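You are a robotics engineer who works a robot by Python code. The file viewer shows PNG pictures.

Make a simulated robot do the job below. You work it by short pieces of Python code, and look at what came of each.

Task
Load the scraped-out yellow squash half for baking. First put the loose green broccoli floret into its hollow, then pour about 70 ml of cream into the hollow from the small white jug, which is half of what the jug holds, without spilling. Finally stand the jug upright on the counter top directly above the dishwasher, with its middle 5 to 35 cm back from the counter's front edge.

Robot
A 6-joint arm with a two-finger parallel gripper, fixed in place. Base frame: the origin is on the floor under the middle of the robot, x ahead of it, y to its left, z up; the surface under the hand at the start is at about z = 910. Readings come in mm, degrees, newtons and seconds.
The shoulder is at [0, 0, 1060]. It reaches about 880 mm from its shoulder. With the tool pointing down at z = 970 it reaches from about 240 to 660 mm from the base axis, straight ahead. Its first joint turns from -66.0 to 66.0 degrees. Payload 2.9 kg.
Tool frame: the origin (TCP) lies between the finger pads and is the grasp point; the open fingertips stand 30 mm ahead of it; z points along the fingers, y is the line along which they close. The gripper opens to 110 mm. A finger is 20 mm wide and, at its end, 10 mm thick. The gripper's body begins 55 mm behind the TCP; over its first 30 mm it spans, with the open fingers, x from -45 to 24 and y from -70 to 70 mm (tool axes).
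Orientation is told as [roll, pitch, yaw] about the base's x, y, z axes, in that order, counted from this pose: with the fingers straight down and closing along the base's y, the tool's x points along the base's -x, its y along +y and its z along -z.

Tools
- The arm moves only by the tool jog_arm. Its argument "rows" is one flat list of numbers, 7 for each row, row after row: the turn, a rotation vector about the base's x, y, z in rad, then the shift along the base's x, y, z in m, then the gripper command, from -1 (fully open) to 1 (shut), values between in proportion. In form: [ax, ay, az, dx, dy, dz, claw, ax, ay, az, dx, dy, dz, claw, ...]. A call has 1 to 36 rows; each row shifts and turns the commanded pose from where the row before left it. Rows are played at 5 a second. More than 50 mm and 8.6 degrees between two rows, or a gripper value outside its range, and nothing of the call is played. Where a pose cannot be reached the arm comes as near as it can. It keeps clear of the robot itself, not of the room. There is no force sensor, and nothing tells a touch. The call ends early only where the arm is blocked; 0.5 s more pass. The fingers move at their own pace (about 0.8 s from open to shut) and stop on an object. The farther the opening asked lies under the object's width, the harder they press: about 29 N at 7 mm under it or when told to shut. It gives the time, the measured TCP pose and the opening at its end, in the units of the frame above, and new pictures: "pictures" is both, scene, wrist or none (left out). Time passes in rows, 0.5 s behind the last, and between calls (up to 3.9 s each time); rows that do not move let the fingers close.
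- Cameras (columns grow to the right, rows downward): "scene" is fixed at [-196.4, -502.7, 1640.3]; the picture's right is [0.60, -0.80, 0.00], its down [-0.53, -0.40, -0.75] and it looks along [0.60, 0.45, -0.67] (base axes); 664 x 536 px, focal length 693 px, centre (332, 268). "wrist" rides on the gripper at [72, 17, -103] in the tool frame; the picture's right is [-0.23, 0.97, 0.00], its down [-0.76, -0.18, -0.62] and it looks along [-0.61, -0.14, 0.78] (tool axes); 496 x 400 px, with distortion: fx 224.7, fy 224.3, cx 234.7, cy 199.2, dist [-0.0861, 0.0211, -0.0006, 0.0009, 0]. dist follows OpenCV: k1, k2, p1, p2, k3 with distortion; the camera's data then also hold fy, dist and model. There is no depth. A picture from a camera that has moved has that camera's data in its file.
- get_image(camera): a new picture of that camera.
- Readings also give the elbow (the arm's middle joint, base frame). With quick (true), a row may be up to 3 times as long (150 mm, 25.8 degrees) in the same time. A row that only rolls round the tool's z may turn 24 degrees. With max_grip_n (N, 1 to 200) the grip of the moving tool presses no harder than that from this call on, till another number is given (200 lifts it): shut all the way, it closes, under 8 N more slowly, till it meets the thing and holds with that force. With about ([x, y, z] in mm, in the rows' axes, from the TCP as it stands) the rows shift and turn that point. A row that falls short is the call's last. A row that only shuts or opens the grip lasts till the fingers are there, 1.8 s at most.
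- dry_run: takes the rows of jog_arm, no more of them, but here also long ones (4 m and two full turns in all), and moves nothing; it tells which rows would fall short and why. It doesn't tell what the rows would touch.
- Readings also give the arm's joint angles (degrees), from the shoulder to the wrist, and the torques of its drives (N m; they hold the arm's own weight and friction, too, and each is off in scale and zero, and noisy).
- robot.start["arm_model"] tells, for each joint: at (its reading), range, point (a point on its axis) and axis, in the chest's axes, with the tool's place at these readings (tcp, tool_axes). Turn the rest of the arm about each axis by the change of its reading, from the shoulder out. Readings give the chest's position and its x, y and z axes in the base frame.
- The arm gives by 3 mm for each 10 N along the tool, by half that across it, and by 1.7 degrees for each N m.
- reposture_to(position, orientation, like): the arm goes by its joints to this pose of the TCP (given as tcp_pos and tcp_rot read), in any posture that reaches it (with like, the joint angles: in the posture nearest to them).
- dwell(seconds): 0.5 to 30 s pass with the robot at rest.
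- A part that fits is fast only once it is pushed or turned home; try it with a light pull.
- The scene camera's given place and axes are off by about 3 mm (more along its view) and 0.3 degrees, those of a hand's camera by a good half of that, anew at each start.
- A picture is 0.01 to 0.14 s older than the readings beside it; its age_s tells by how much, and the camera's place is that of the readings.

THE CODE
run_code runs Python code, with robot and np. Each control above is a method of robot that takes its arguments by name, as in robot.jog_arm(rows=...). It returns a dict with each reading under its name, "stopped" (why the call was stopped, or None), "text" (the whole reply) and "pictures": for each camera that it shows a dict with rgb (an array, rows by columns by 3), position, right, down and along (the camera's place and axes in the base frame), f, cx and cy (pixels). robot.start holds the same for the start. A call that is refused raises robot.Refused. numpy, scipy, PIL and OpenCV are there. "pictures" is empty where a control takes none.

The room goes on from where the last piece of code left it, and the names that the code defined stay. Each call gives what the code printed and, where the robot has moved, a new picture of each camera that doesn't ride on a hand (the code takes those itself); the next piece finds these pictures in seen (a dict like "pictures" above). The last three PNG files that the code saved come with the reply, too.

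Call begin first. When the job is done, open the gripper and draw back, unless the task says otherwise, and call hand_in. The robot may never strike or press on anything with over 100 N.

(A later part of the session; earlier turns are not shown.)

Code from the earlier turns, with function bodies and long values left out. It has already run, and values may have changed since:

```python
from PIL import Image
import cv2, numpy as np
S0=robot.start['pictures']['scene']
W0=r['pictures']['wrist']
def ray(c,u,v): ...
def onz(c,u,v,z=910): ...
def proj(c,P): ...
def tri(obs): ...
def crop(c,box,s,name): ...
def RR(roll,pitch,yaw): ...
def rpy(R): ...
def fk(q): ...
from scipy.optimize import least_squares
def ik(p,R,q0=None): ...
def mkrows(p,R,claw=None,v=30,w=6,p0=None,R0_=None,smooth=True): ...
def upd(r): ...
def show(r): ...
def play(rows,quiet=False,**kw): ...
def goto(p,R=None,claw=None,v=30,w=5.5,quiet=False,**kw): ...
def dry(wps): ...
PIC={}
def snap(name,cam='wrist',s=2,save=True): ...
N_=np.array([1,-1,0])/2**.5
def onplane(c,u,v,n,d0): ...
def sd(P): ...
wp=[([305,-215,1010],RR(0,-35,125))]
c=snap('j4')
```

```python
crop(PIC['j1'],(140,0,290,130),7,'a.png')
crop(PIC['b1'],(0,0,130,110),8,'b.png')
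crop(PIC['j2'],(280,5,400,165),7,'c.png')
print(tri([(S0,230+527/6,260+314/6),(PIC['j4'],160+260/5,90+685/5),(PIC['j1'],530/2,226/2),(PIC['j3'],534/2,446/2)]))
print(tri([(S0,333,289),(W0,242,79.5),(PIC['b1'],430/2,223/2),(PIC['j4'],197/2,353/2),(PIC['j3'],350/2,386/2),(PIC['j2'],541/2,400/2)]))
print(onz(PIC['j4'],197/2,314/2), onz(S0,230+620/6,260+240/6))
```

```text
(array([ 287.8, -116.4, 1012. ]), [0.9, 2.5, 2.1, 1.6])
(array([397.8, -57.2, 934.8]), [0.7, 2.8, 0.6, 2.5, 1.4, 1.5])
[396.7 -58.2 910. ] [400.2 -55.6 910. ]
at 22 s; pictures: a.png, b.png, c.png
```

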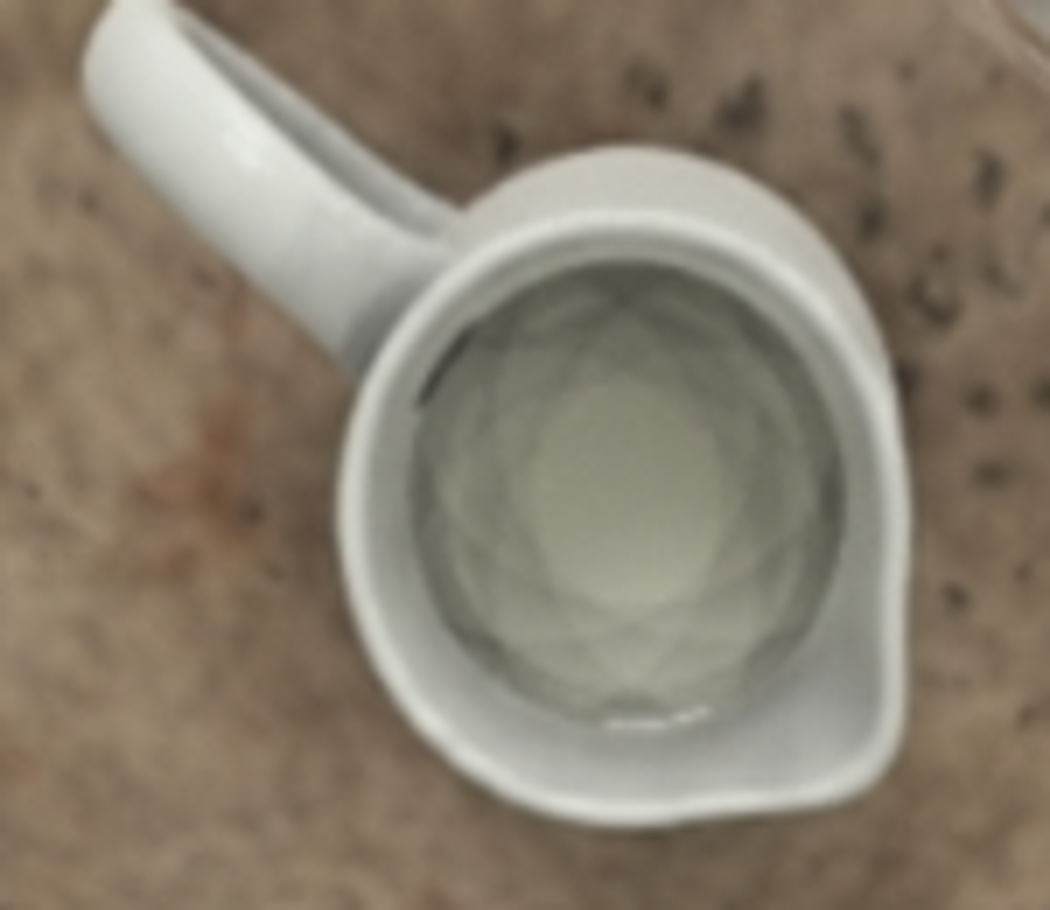

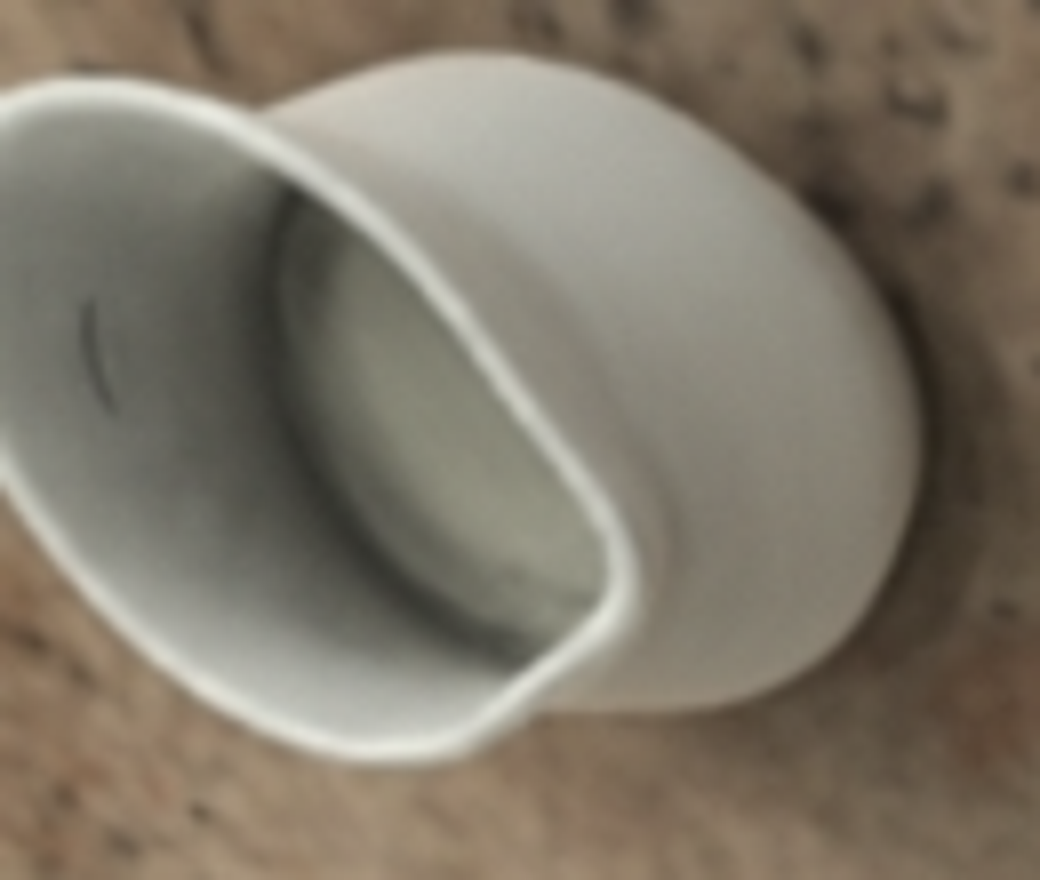

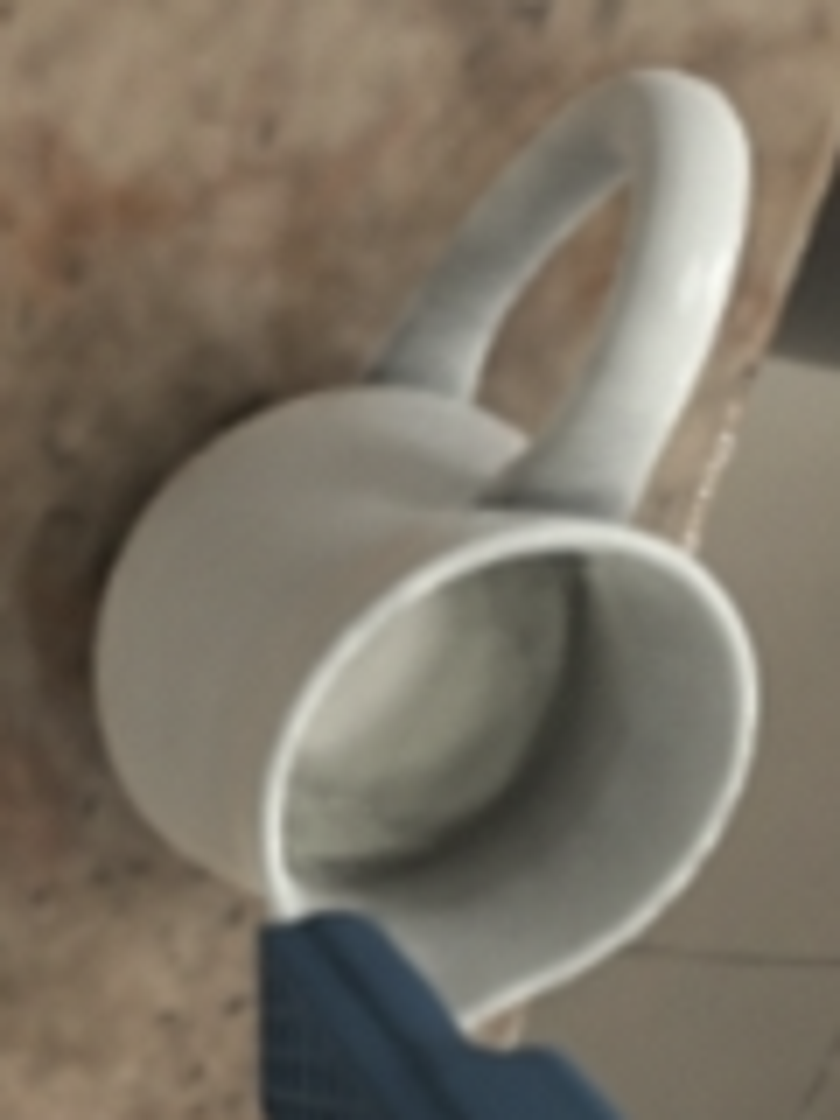

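```python
from scipy.interpolate import PchipInterpolator, CubicSpline
CR={'j1':(140,0,7),'j2':(280,5,7),'b1':(0,0,8),'S0':(230,260,6),'j4':(160,90,5)}
def px(k,L): x0,y0,s=CR[k]; return [(x0+a/s,y0+b/s) for a,b in L]
rim={'j1':[(630,220),(520,240),(430,305),(370,400),(348,510),(370,640),(440,740),(540,800),(740,245),(830,315),(880,410)],
'j2':[(580,532),(490,548),(400,600),(320,680),(680,562),(735,630),(748,710),(720,810)],
'b1':[(100,88),(200,108),(300,165),(10,118),(20,490),(100,605),(200,690)],
'S0':[(378,460),(400,505),(450,540),(520,557),(590,545),(645,505),(672,450)],
'j4':[(598,628),(550,615),(480,618),(400,635),(550,658),(470,677)]}
spo={'j1':[(875,775)],'S0':[(527,316)],'j4':[(264,686)],'b1':[(622,585)]}
sil={'j4':[(250,205),(236,290),(228,370),(240,430),(262,500),(497,165),(520,215),(555,275),(578,335),(584,390),(580,460),(580,520),(390,132),(320,152),(460,140),(275,182)],
'S0':[(383,520),(372,575),(357,630),(360,680),(385,745),(420,810),(460,840),(672,510),(688,570),(703,630),(700,690),(675,745),(640,810),(600,840)],
'b1':[(300,97),(400,60),(480,50),(600,75),(700,130),(800,215),(880,310),(920,420),(905,530),(850,630),(770,690),(680,712),(580,712)],
'j1':[(500,182),(560,155),(630,146),(720,162),(800,215),(860,300)],
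'j2':[(370,385),(300,400),(220,447),(150,520),(105,600),(95,690),(120,780),(180,850),(240,890),(450,397),(510,430)]}
keys=list(CR)
RY=lambda D:{k:[ray(PIC[k],*p) for p in px(k,L)] for k,L in D.items()}
rimR,spoR,silR=RY(rim),RY(spo),RY(sil)
kn=np.array([0,.12,.28,.42,.58,.72,.85,1.])
def res(x):
    c=x[:2];H=x[2];rr=x[3];sp=x[4:7];z0=x[7];pr=CubicSpline(kn,x[8:16]);off=dict(zip(keys,x[16:].reshape(-1,3)))
    out=[];t=np.linspace(0,1,200);zs=z0+t*(H-z0);rz=pr(t)
    for k in keys:
        for o,d in rimR[k]:
            o=o+off[k];th=np.linspace(0,2*np.pi,1441);P=np.c_[c[0]+rr*np.cos(th),c[1]+rr*np.sin(th),H+0*th]
            q=o+d*(H-o[2])/d[2];sg=np.sign(np.linalg.norm(q[:2]-c)-rr)
            out.append(sg*np.linalg.norm(np.cross(P-o,d),axis=1).min()/.3)
        for o,d in spoR.get(k,[]):
            if k!='b1': out+=list(np.cross(sp-o-off[k],d)/.5)
        for o,d in silR[k]:
            o=o+off[k];P=o+np.outer((zs-o[2])/d[2],d)
            out.append((np.linalg.norm(P[:,:2]-c,axis=1)-rz).min()/.4)
        out+=list(off[k]/(3.5 if k=='S0' else 1.2))
    out.append((z0-910)/1.);out.append((x[15]-rr-1.2)/.3);out+=list(np.diff(x[8:16],2)/6)
    return np.array(out)
x0=np.r_[262,-135,1010,26,288,-116,1012,910,[24,29,33,33,30,26,25,27],np.zeros(15)]
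s=least_squares(res,x0,diff_step=None,x_scale=1.0,loss='soft_l1');X=s.x
print(X[:16]);print(X[16:].reshape(-1,3));print(np.std(s.fun))
print('spout',np.linalg.norm(X[4:6]-X[:2]),np.degrees(np.arctan2(*(X[4:6]-X[:2])[::-1])))
off=dict(zip(keys,X[16:].reshape(-1,3)))
# cream line
liq={'S0':[(455,520),(480,498),(540,485),(590,493),(620,510)]}
pr=CubicSpline(kn*(X[2]-X[7]),X[8:16])
for o,d in RY(liq)['S0']:
    o=o+off['S0'];print([ (z,round(np.linalg.norm((o+d*(X[7]+z-o[2])/d[2])[:2]-X[:2]),1)) for z in (45,50,55,60,65)])
print([(z,round(float(pr(z)),1)) for z in range(0,101,5)])
# handle in its plane
h=(X[4:6]-X[:2]);h=np.r_[h/np.linalg.norm(h),0];lat=np.array([-h[1],h[0],0]);JC=np.r_[X[:2],X[7]]
for p in [(560,262),(640,275),(720,315),(780,375),(808,440),(790,510),(740,560),(670,580),(600,582),(755,430),(730,500),(660,528),(600,322),(690,352)]:
    o,d=ray(PIC['j4'],*px('j4',[p])[0]);o=o+off['j4'];P=o+d*((JC-o)@lat)/(d@lat)-JC;print(p,round(P@h,1),round(P[2],1))
```

```text
[ 257.5 -138.8 1010.6   29.6  287.5 -116.1 1010.4  910.6   27.4   30.3
   36.    36.9   33.4   31.    28.5   30.8]
[[-0.3  0.5 -0.4]
 [-0.5 -0.7 -0.7]
 [-0.7  1.   0.4]
 [ 2.1  1.5 -3.5]
 [ 2.7 -1.1  0.2]]
1.1813223579397665
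spout 37.57482475725699 37.159105493748505
[(45, np.float64(33.7)), (50, np.float64(29.7)), (55, np.float64(26.0)), (60, np.float64(22.5)), (65, np.float64(19.4))]
[(45, np.float64(37.4)), (50, np.float64(33.1)), (55, np.float64(28.8)), (60, np.float64(24.6)), (65, np.float64(20.5))]
[(45, np.float64(39.5)), (50, np.float64(35.0)), (55, np.float64(30.5)), (60, np.float64(25.9)), (65, np.float64(21.4))]
[(45, np.float64(39.2)), (50, np.float64(35.0)), (55, np.float64(30.8)), (60, np.float64(26.8)), (65, np.float64(23.0))]
[(45, np.float64(37.5)), (50, np.float64(33.7)), (55, np.float64(30.1)), (60, np.float64(26.8)), (65, np.float64(23.9))]
[(0, 27.4), (5, 28.1), (10, 29.6), (15, 31.4), (20, 33.4), (25, 35.2), (30, 36.5), (35, 37.1), (40, 37.1), (45, 36.5), (50, 35.4), (55, 34.1), (60, 33.0), (65, 32.2), (70, 31.3), (75, 30.4), (80, 29.3), (85, 28.5), (90, 28.3), (95, 29.0), (100, 30.8)]
(560, 262) -36.0 22.0
(640, 275) -51.3 29.0
(720, 315) -64.7 41.7
(780, 375) -72.9 56.9
(808, 440) -74.8 71.2
(790, 510) -68.4 84.1
(740, 560) -57.3 91.9
(670, 580) -43.9 93.2
(600, 582) -31.1 91.1
(755, 430) -65.7 67.1
(730, 500) -58.1 80.0
(660, 528) -44.2 82.8
(600, 322) -41.4 37.6
(690, 352) -57.3 48.2
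at 22 s; pictures: none, as the robot has not moved
```

```python
JX=X.copy()
wp=[([350,-225,1090],RR(0,-10,90)),([440,-200,1090],RR(0,0,30)),([500,-190,1060],RR(0,0,-13))]
for p,R in wp: print(ik(np.array(p),R))
dry(wp)
goto(*wp[0],v=40,w=8);goto(*wp[1],v=40,w=8); upd(robot.dwell(seconds=0.5)); snap('q1')
goto(*wp[2],v=40,w=8); upd(robot.dwell(seconds=0.5)); snap('q2')
```

```text
(array([  39.6,   18.7,    0. ,   97.8,  -21.4,   68.5, -110. ]), 0.0)
(array([ 24.5,  25. ,   0. ,  87.1,  -0. ,  67.8, -54.5]), 0.0)
(array([20.9, 34.5,  0. , 76.8, -0. , 68.7, -7.8]), 0.0)
every row is in reach
t 24.5 p [349.7, -226.1, 1090.4] rot [0.1, -10.0, 89.8] w 110.0 q [39.6, 18.9, 0.0, 97.2, -21.8, 68.9, -109.4] tq [0.94, -9.83, 0.47, -5.7, -0.32, 0.16, -0.03] STOP: None
t 27.4 p [440.9, -199.8, 1089.8] rot [0.1, -0.2, 29.8] w 110.0 q [24.6, 25.2, 0.0, 86.4, -0.4, 68.3, -54.0] tq [0.71, -11.64, 0.46, -5.24, -0.14, -0.07, -0.11] STOP: None
t 30.0 p [500.1, -190.6, 1060.4] rot [0.0, 0.3, -13.1] w 110.0 q [20.8, 34.9, 0.0, 75.7, 0.1, 69.6, -7.8] tq [0.65, -13.0, 0.61, -5.82, -0.16, 0.14, 0.0] STOP: None
at 31 s; pictures: scene, q1.png, q2.png
```

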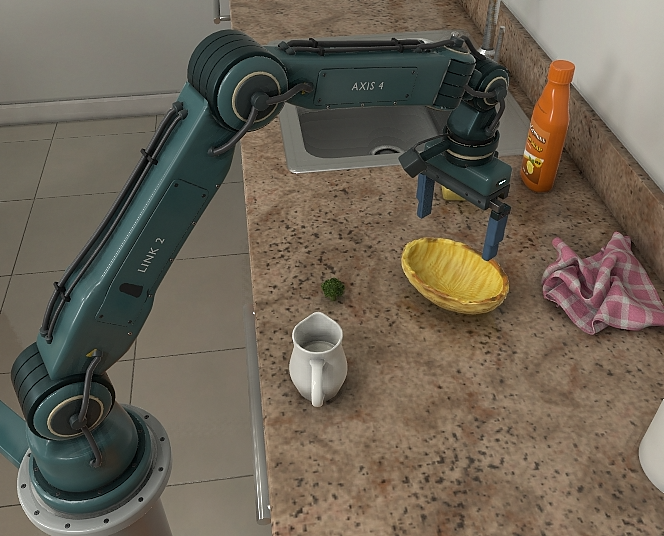

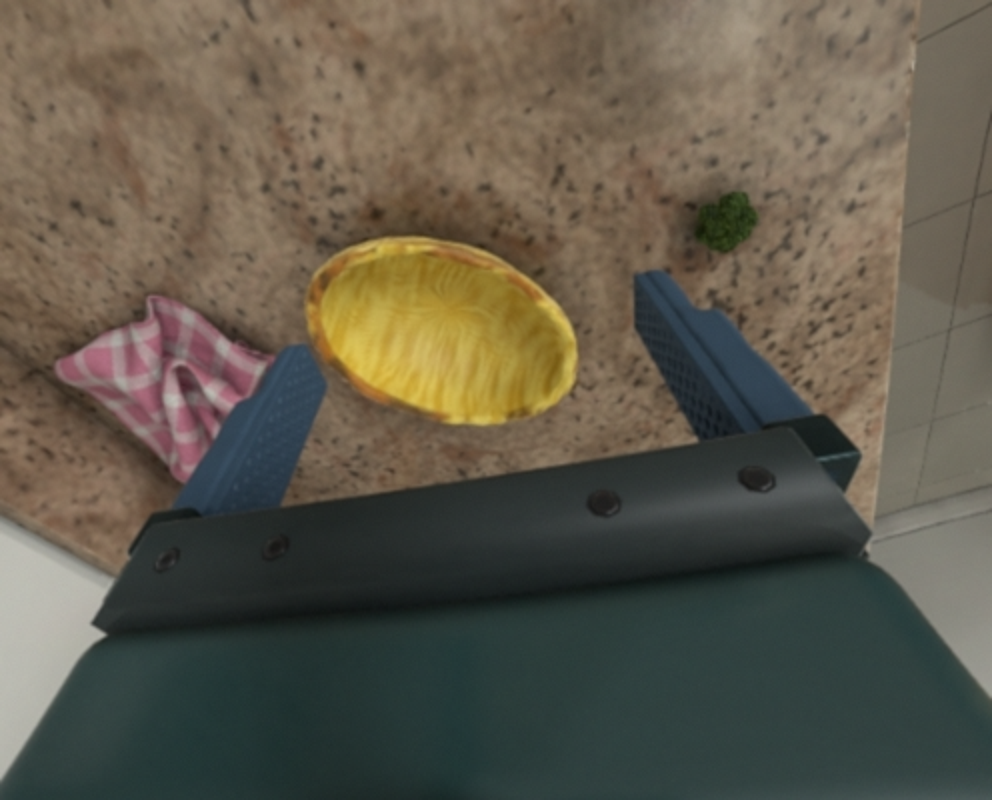

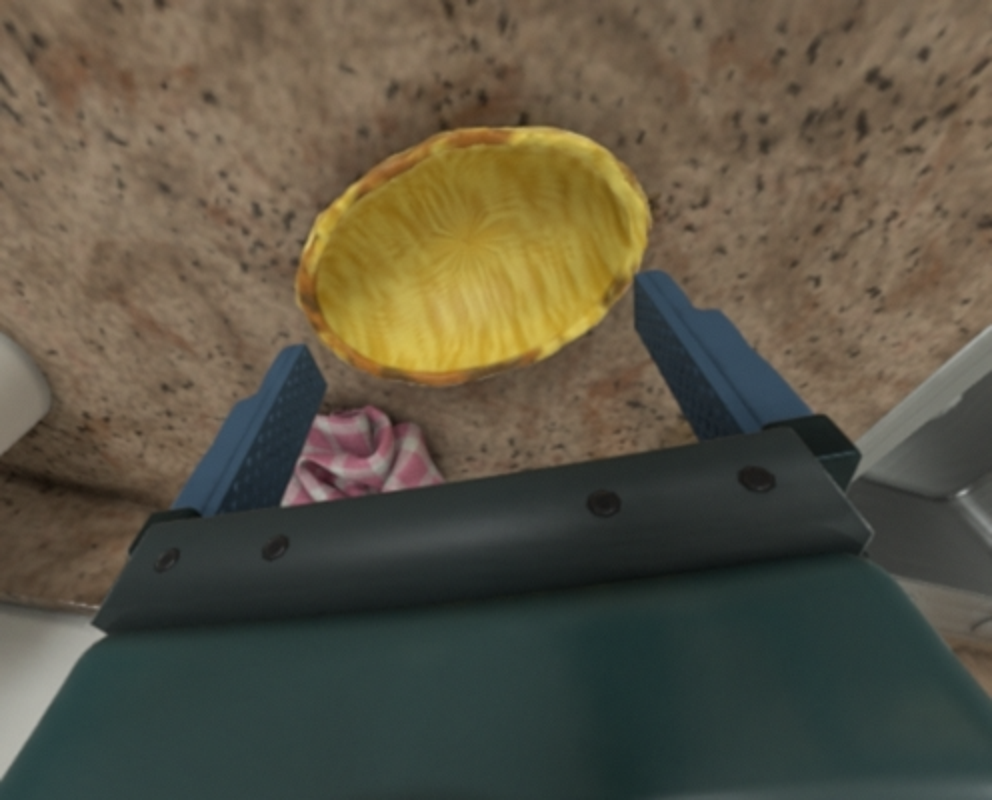

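```python
print('bottom',tri([(PIC['q2'],465/2,242/2),(PIC['q1'],446/2,298/2),(PIC['j3'],132/2,172/2),(S0,385+455/7,215+535/7)]))
inner={'q2':[(316,275),(330,235),(365,198),(420,165),(470,147),(530,145),(585,162),(620,200),(630,235),(612,285),(570,325),(515,358),(450,372),(390,368),(340,335)],
'q1':[(322,310),(340,275),(385,255),(440,255),(500,280),(545,318),(563,360),(545,398),(490,412),(430,405),(370,378),(335,345)]}
obs=[ray(PIC[k],a/2,b/2) for k,L in inner.items() for a,b in L]
obs+=[ray(S0,385+a/7,215+b/7) for a,b in [(160,290),(200,215),(300,190),(420,200),(540,222),(660,280),(770,365),(828,460),(800,545),(700,592),(580,598),(440,555),(300,492),(200,390)]]
def rs(x):
    out=[]
    for o,d in obs:
        P=(o+d*(x[2]-o[2])/d[2])[:2]-x[:2];c,s=np.cos(x[5]),np.sin(x[5]);u=P@[c,s];v=P@[-s,c]
        out.append((np.hypot(u/x[3],v/x[4])-1)*50)
    return out
s=least_squares(rs,[510,-193,960,65,45,1.5]);SQ=s.x;print(SQ,np.degrees(SQ[5]),np.std(s.fun))
goto([398,-57,1060],RR(0,0,0),claw=-0.1,v=40,w=8)
goto([398,-57,1010],v=25);upd(robot.dwell(seconds=0.5));c=snap('b2')
print(proj(c,[[398,-57,935]])*2)
```

```text
bottom (array([ 502.4, -195.6,  926.9]), [3.7, 4.8, 1.3, 2.5])
[ 507.  -193.9  968.8   73.9   50.9    1.5] 83.82325719196508 1.6243176873832306
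t 32.3 p [398.5, -57.5, 1060.9] rot [-0.1, 0.1, -0.2] w 60.5 q [8.2, 15.2, 0.0, 107.6, 0.3, 57.2, -8.2] tq [0.79, -8.78, 0.53, -5.32, -0.14, 0.1, -0.03] STOP: None
t 33.4 p [397.7, -58.2, 1010.5] rot [-0.1, 0.2, -0.2] w 60.5 q [8.2, 19.4, 0.0, 112.1, 0.1, 48.7, -8.0] tq [0.69, -10.01, 0.51, -4.45, 0.0, 0.06, -0.05] STOP: None
[[470.2 271.6]]
at 34 s; pictures: scene, b2.png
```

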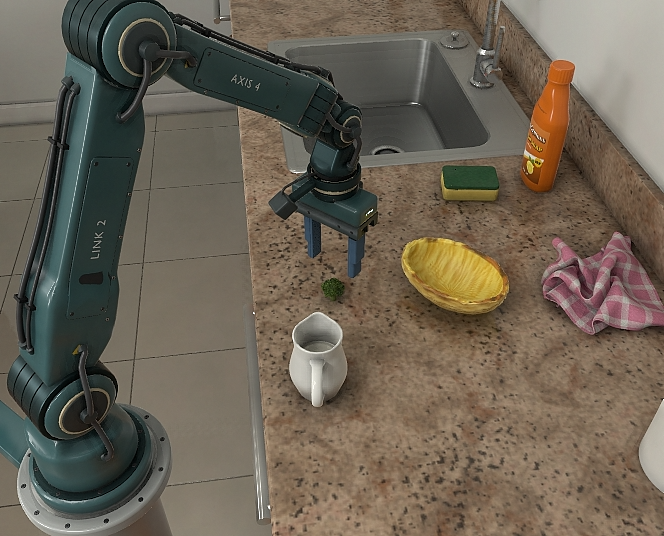

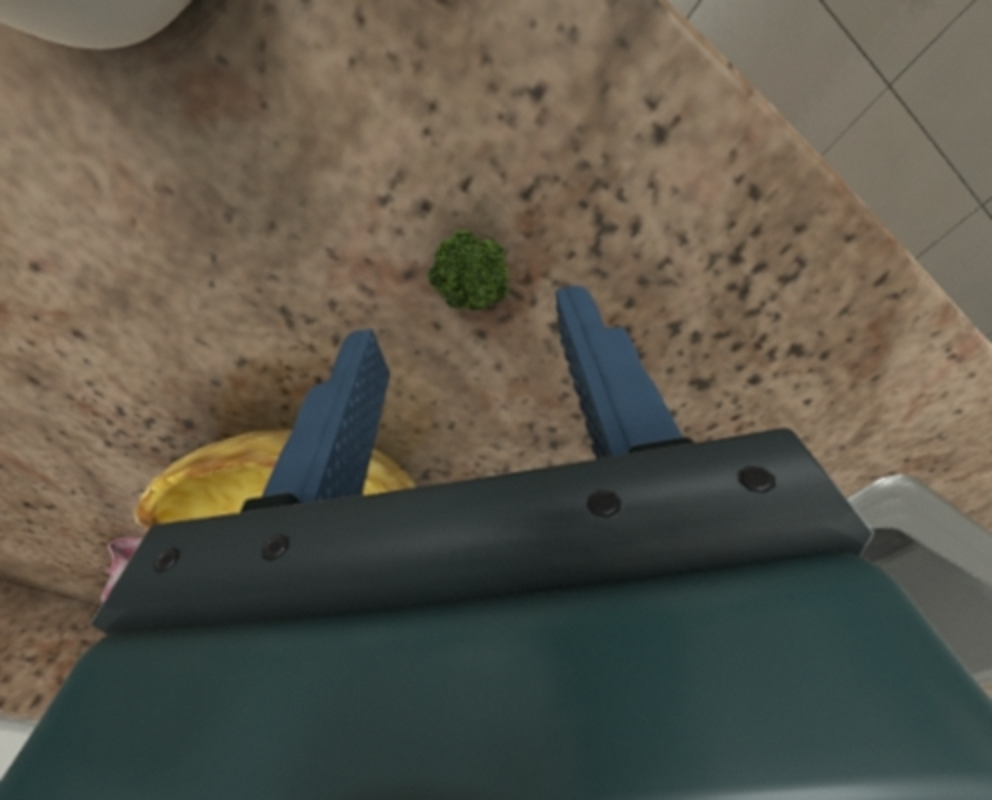

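```python
goto([398,-56.5,953],v=15);upd(robot.dwell(seconds=0.5));c=snap('b3')
play([[0,0,0,0,0,0,0.2]]*3)
play([[0,0,0,0,0,0,1]]*8,max_grip_n=7)
snap('b4')
```

```text
t 35.5 p [399.4, -56.2, 953.0] rot [-0.1, 0.2, -0.2] w 60.5 q [8.1, 25.4, 0.0, 115.5, 0.1, 39.2, -7.9] tq [0.58, -10.47, 0.54, -3.98, 0.01, 0.02, -0.03] STOP: None
t 37.1 p [399.4, -56.2, 953.3] rot [-0.1, 0.1, -0.2] w 44.6 q [8.1, 25.4, 0.0, 115.5, 0.1, 39.2, -7.9] tq [0.82, -10.2, 0.51, -4.0, -0.05, -0.01, -0.07] STOP: None
t 39.9 p [399.4, -56.2, 953.3] rot [-0.1, 0.1, -0.2] w 32.5 q [8.1, 25.4, 0.0, 115.5, 0.1, 39.2, -7.9] tq [0.75, -10.19, 0.57, -3.85, -0.03, 0.03, -0.06] STOP: None
at 40 s; pictures: scene, b3.png, b4.png
```

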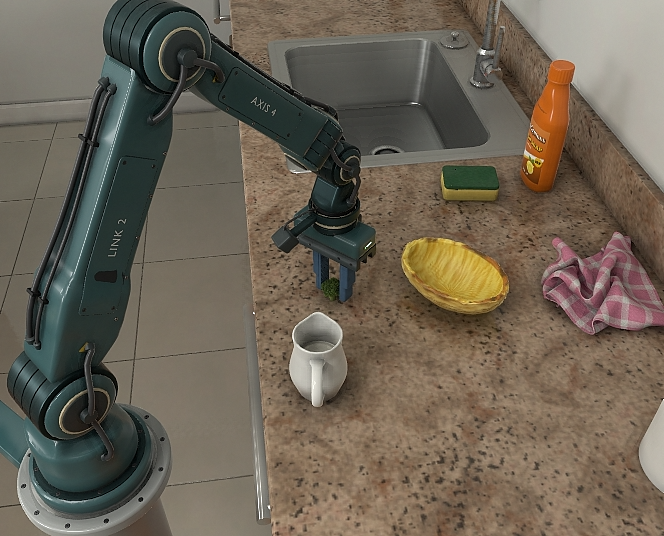

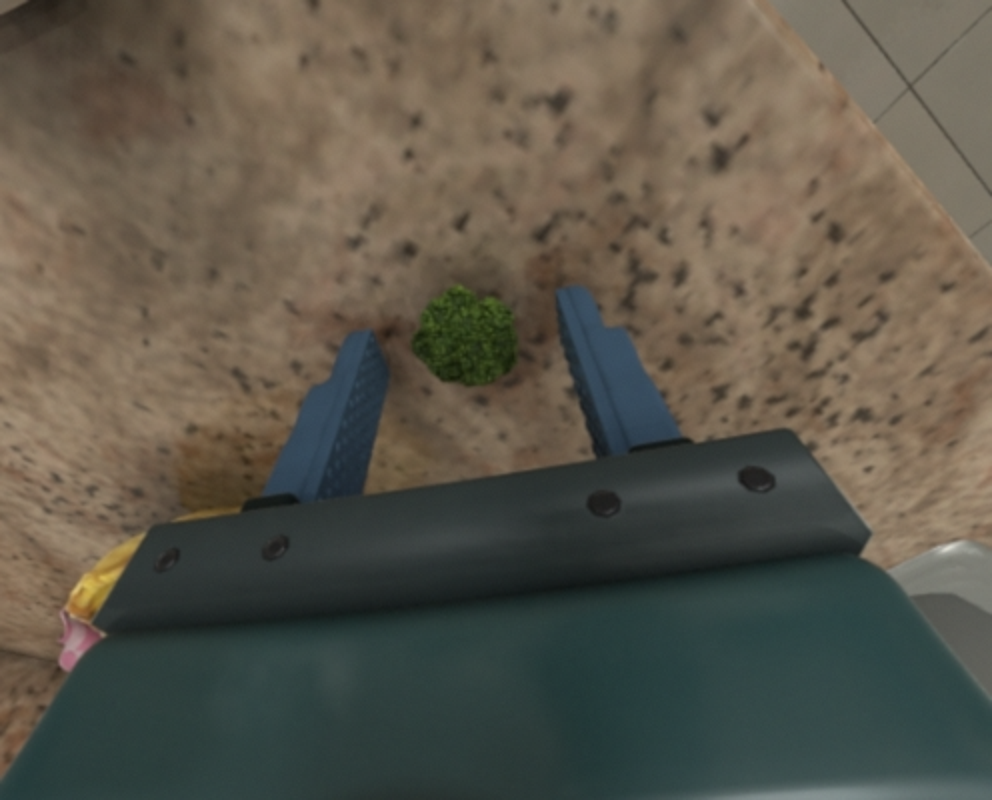

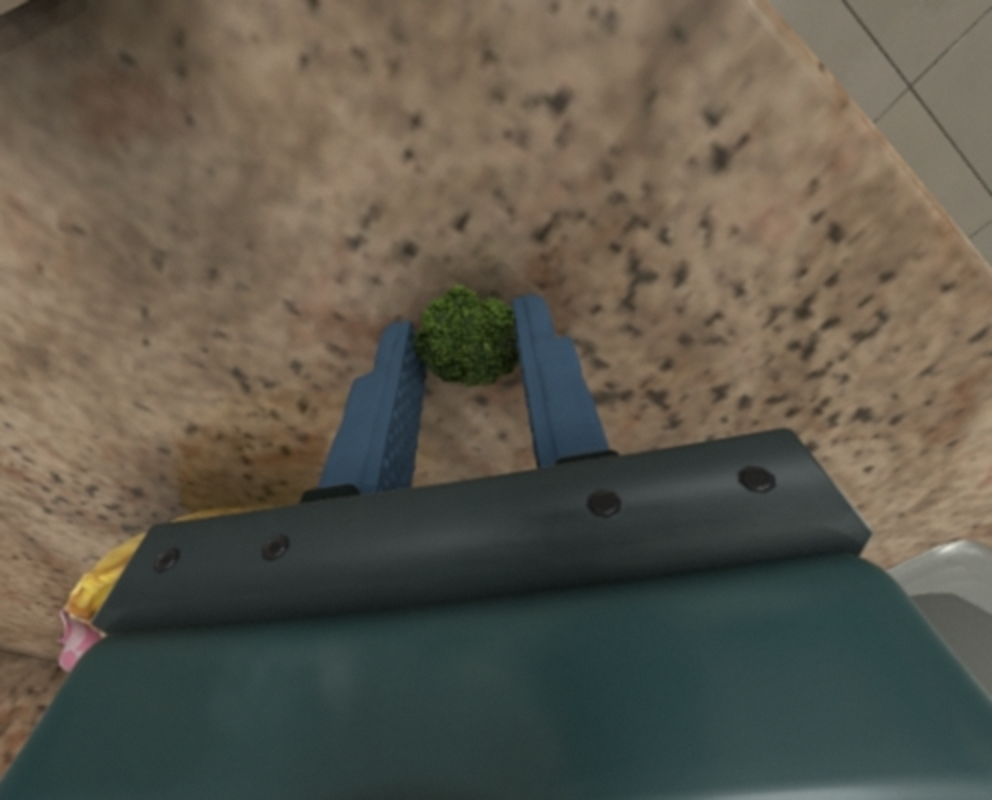

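```python
goto([398,-56.5,1050],v=25)
goto([504,-205,1050],RR(0,0,-6),v=35)
goto([504,-205,1015],v=20);upd(robot.dwell(seconds=0.5));c=snap('q3')
def tile(items,name,s=6,h=45):
    ims=[]
    for c,P in items:
        u,v=proj(c,P)[0];x0,y0=int(u-h),int(v-h)
        im=np.array(Image.fromarray(c['rgb']).crop((x0,y0,x0+2*h,y0+2*h)).resize((2*h*s,2*h*s),Image.BICUBIC)).astype(float)
        g=im.mean(2);g=(g-cv2.GaussianBlur(g,(0,0),25))*6+128;g=np.repeat(np.clip(g,0,255).astype(np.uint8)[...,None],3,2).copy()
        cv2.circle(g,(int((u-x0)*s),int((v-y0)*s)),3,(255,0,0),-1);ims.append(g);print(x0,y0)
    Image.fromarray(np.vstack([np.hstack(ims[:2]),np.hstack(ims[2:])])).save(name)
P=[502.4,-195.6,926.9]
tile([(PIC[k],P) for k in ('q2','q1','j3','S0')],'a.png',s=8,h=32)
```

```text
t 41.5 p [398.3, -56.5, 1051.4] rot [-0.1, 0.1, -0.2] w 32.5 q [8.0, 16.0, 0.0, 108.4, 0.2, 55.7, -7.9] tq [0.79, -8.93, 0.6, -5.08, -0.04, 0.06, -0.07] STOP: None
t 43.5 p [503.7, -206.7, 1050.0] rot [0.0, 0.2, -6.0] w 9.1 q [22.2, 36.8, 0.0, 74.4, 0.2, 69.0, -16.4] tq [1.1, -13.86, 0.44, -5.22, -0.01, -0.07, -0.02] STOP: None
t 44.7 p [504.8, -205.8, 1014.6] rot [0.0, 0.2, -6.1] w 0.1 q [22.2, 38.7, 0.0, 77.6, 0.1, 63.9, -16.2] tq [0.7, -13.74, 0.5, -5.48, 0.0, -0.01, -0.05] STOP: None
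197 86
192 120
32 54
418 261
at 45 s; pictures: scene, q3.png, a.png
```

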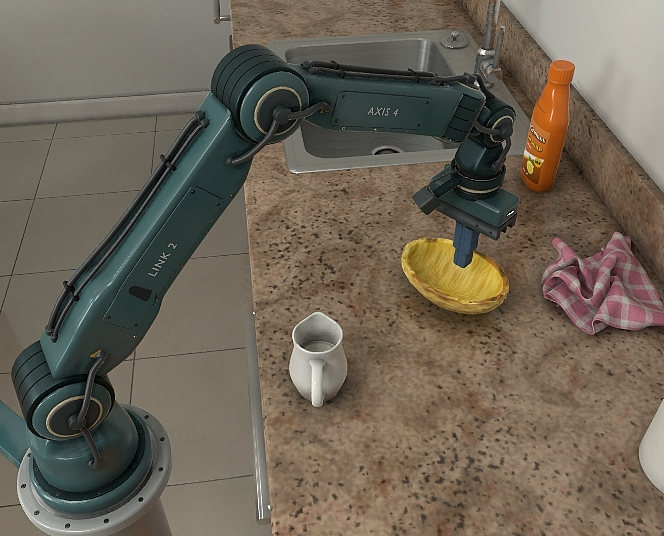

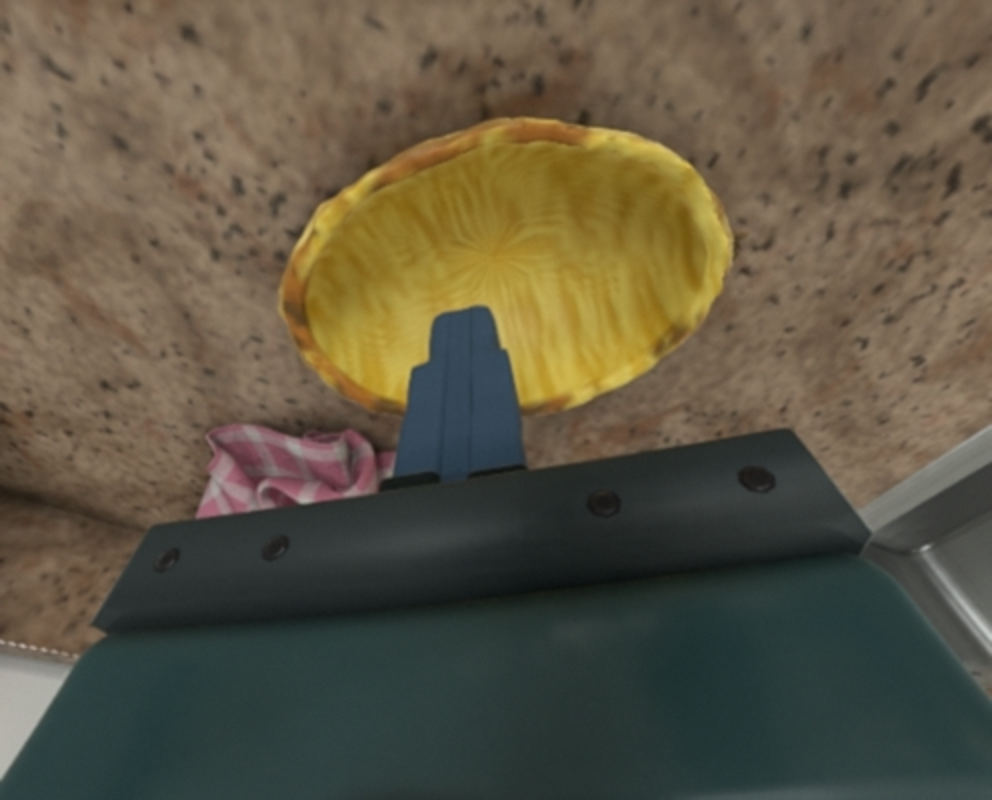

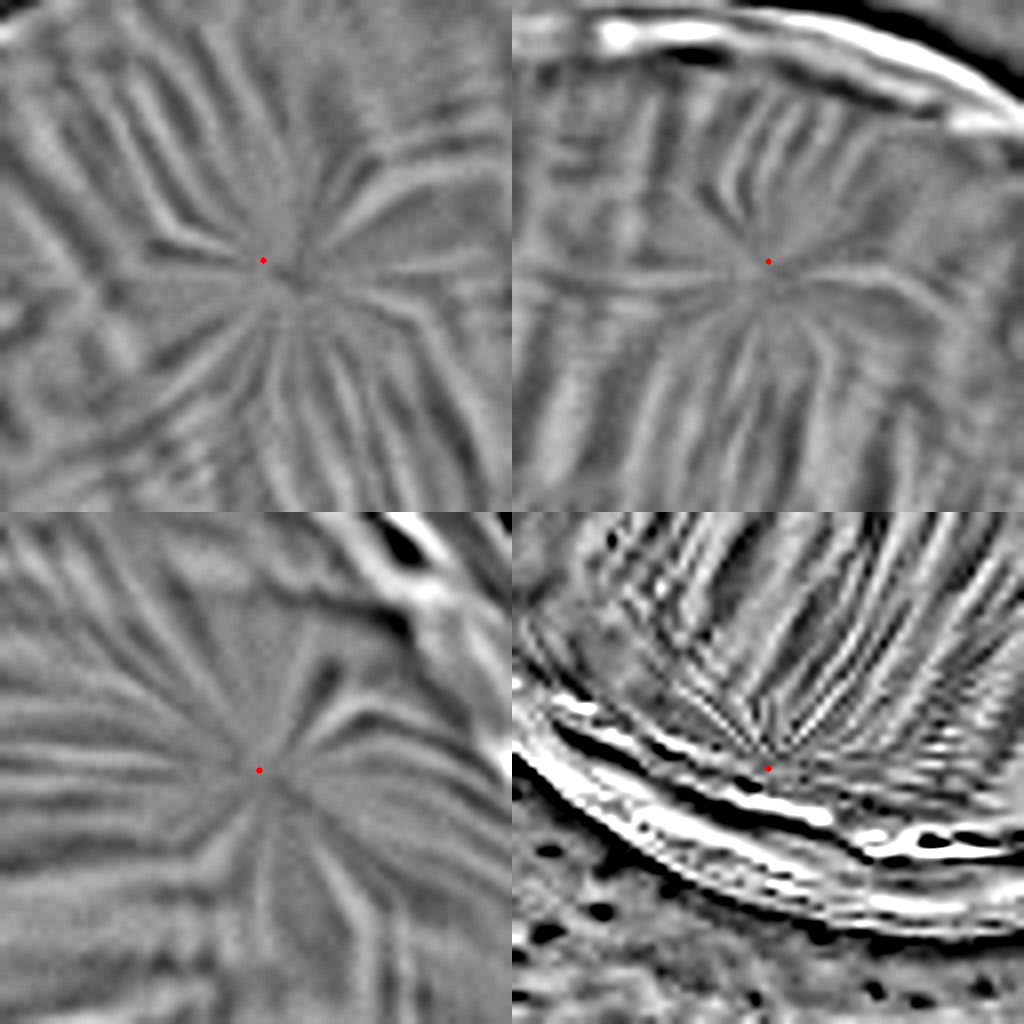

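```python
goto([504,-205,1100],v=25)
goto([480,-120,1250],RR(0,0,0),claw=-1,v=40);upd(robot.dwell(seconds=0.5));c=snap('l1');snap('ls','scene')
```

```text
t 46.7 p [505.8, -206.2, 1100.5] rot [0.0, 0.1, -6.1] w 0.1 q [22.1, 35.1, 0.0, 67.9, 0.3, 77.1, -16.3] tq [0.95, -12.98, 0.25, -5.99, -0.05, 0.12, -0.05] STOP: None
t 48.5 p [482.2, -119.7, 1250.1] rot [-0.2, -0.1, 0.0] w 110.0 q [14.1, 26.7, 0.0, 54.8, -0.9, 98.4, -13.1] tq [0.74, -12.09, 0.52, -5.4, 0.07, 0.06, -0.11] STOP: None
at 49 s; pictures: scene, l1.png, ls.png
```

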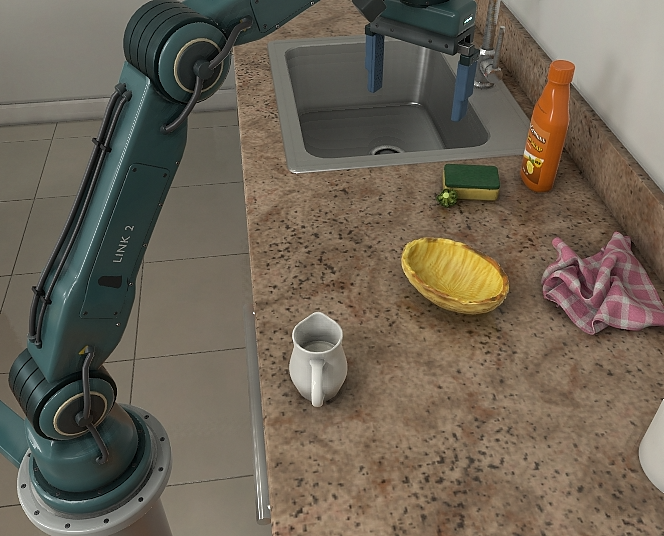

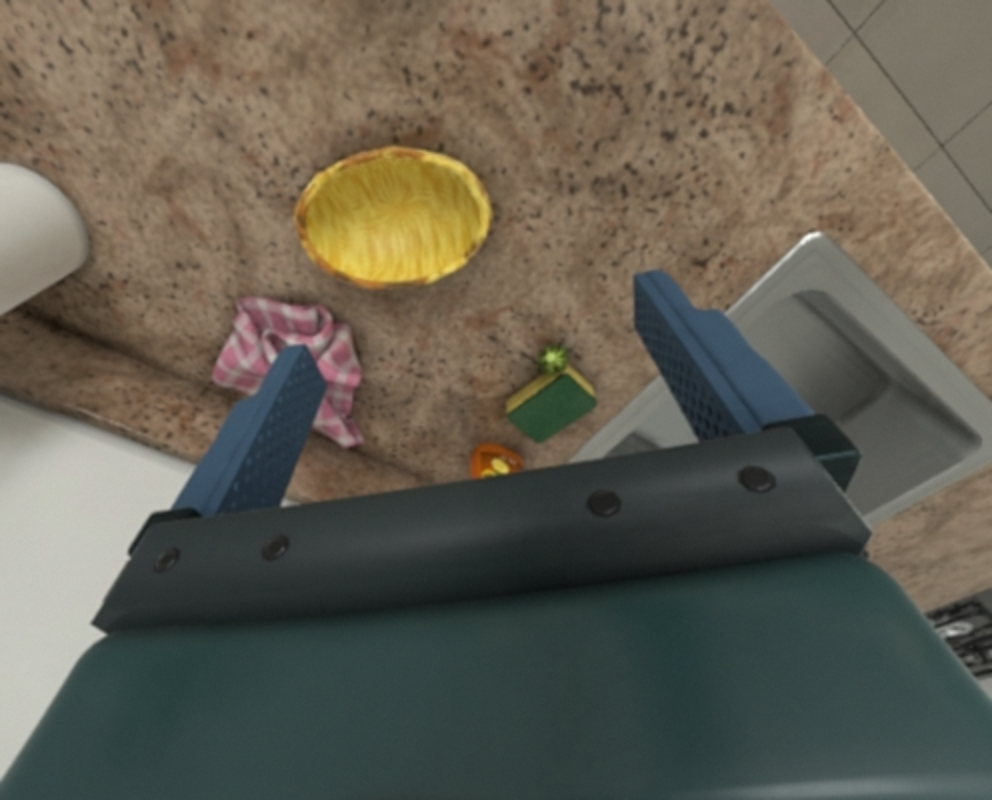

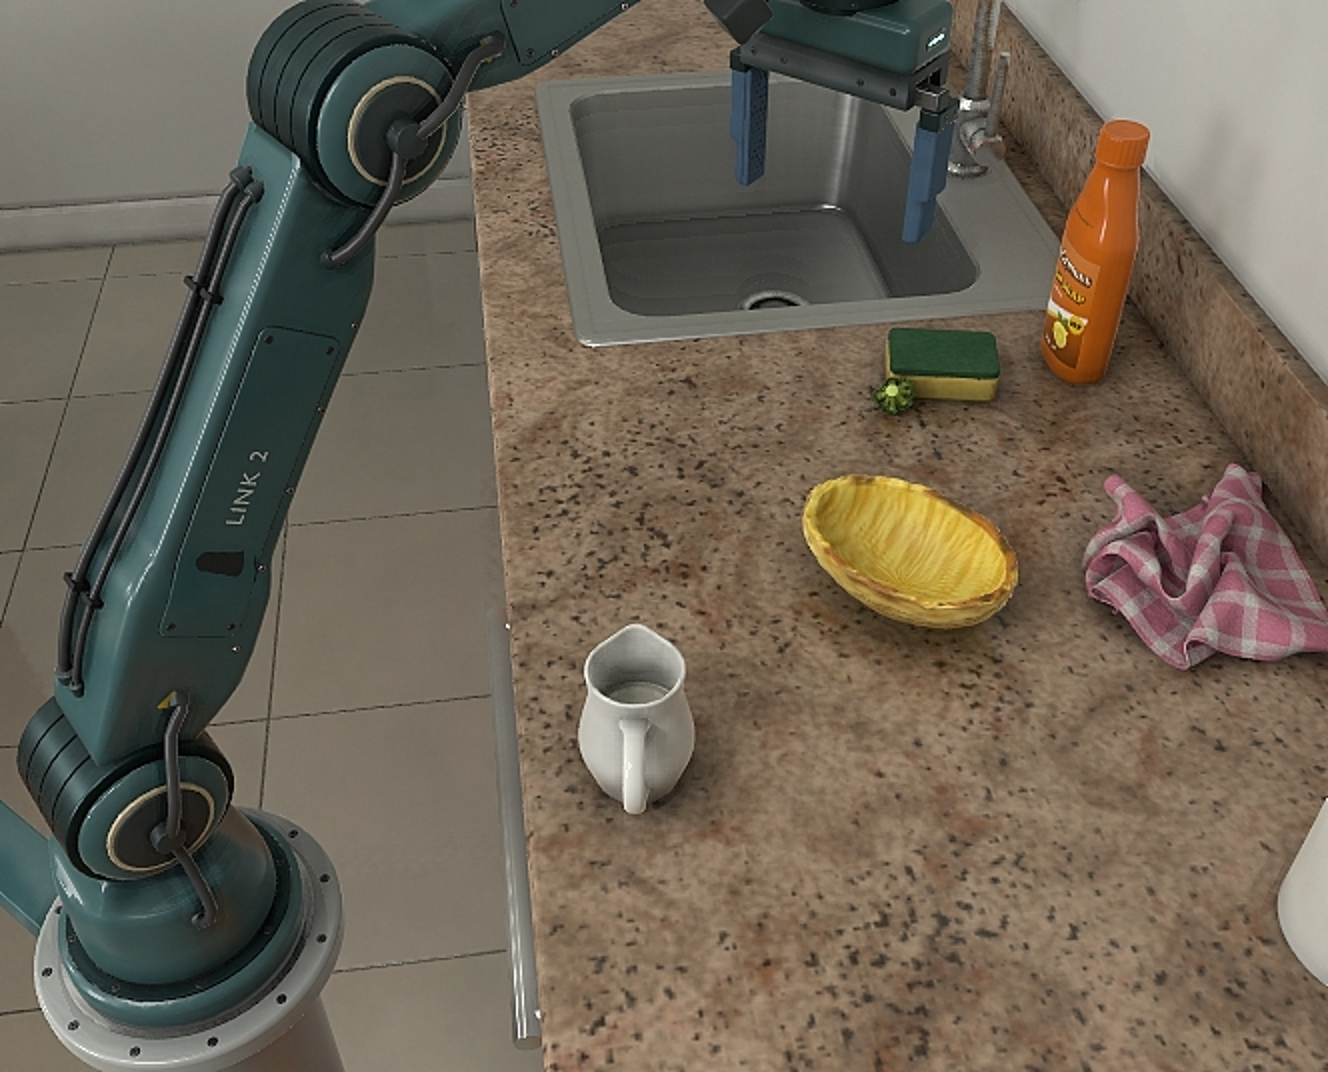

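```python
print(tri([(PIC['l1'],554/2,360/2),(PIC['ls'],894/2,396/2)]))
print('bottom',tri([(PIC['q2'],197+292/8,86+276/8),(PIC['q1'],192+250/8,120+282/8),(PIC['j3'],32+262/8,54+266/8),(S0,418+256/8,261+255/8),(PIC['q3'],490/2,256/2)]))
wp=[([620,-70,1040],RR(0,0,0)),([640,-70,1000],RR(0,-8,42))]
for p,R in wp: print(ik(np.array(p),R))
dry(wp)
```

```text
(array([701.7, -75.6, 932.8]), [0.6, 0.6])
bottom (array([ 505.9, -194.5,  925. ]), [1.2, 1.6, 2.4, 0.8, 1.7])
(array([ 6.5, 52.6,  0. , 46.4, -0. , 81. , -6.4]), 0.0)
(array([  9.9,  54.9,   0. ,  49.7, -18.2,  69.5, -34.5]), 0.0)
every row is in reach
at 49 s; pictures: scene
```

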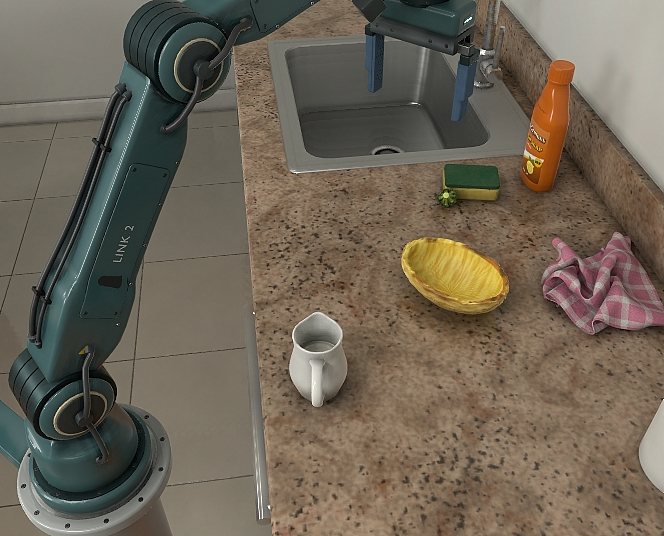

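```python
wp=[([655,-70,1030],RR(0,-12,0)),([665,-105,995],RR(0,-25,40))]
for p,R in wp: print(ik(np.array(p),R))
dry(wp)
goto([600,-80,1100],RR(0,-5,0),v=40)
goto(*wp[0],v=30);upd(robot.dwell(seconds=0.5));snap('l2')
goto(*wp[1],v=25);upd(robot.dwell(seconds=0.5));snap('l3')
def tile2(items,name,s=8,h=32):
    ims=[]
    for c,P in items:
        u,v=proj(c,P)[0];x0,y0=int(u-h),int(v-h)
        g=np.array(Image.fromarray(c['rgb']).crop((x0,y0,x0+2*h,y0+2*h)).resize((2*h*s,2*h*s),Image.BICUBIC)).copy()
        cv2.circle(g,(int((u-x0)*s),int((v-y0)*s)),3,(255,0,0),-1);ims.append(g);print(x0,y0)
    Image.fromarray(np.vstack([np.hstack(ims[:2]),np.hstack(ims[2:])]) if len(ims)==4 else np.hstack(ims)).save(name)
tile2([(PIC[k],[702,-76,928]) for k in ('l2','l3','l1','ls')],'a.png')
```

```text
(array([ 6.9, 51.3,  0. , 51.6, -3.4, 65.1, -3.6]), 0.0)
(array([ 18.3,  56.7,   0. ,  50.6, -36.7,  53.1, -24.9]), 0.0)
would fall short: row 2 (row 2: joint 3 at its end (1 is at the shoulder); short by 45.0 mm and 37.0 degrees; another posture of the arm reaches the last pose)
t 51.4 p [600.7, -81.1, 1101.0] rot [0.1, -4.9, -0.3] w 110.0 q [8.4, 44.0, 0.0, 51.9, -4.4, 79.4, -3.8] tq [0.67, -15.21, 0.54, -5.46, -0.06, -0.15, -0.05] STOP: None
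t 52.8 p [656.9, -71.7, 1030.1] rot [0.0, -12.0, -0.2] w 110.0 q [6.8, 51.8, 0.0, 50.4, -3.1, 65.8, -3.7] tq [1.08, -16.13, 0.37, -6.04, -0.17, -0.14, -0.05] STOP: None
t 56.0 p [664.6, -106.8, 994.2] rot [0.1, -24.8, 40.1] w 110.0 q [18.4, 57.3, 0.0, 49.2, -37.6, 53.8, -24.0] tq [0.9, -16.48, 0.42, -5.9, -0.39, -0.54, -0.05] STOP: None
203 112
206 116
244 146
415 168
at 57 s; pictures: scene, l2.png, l3.png, a.png
```

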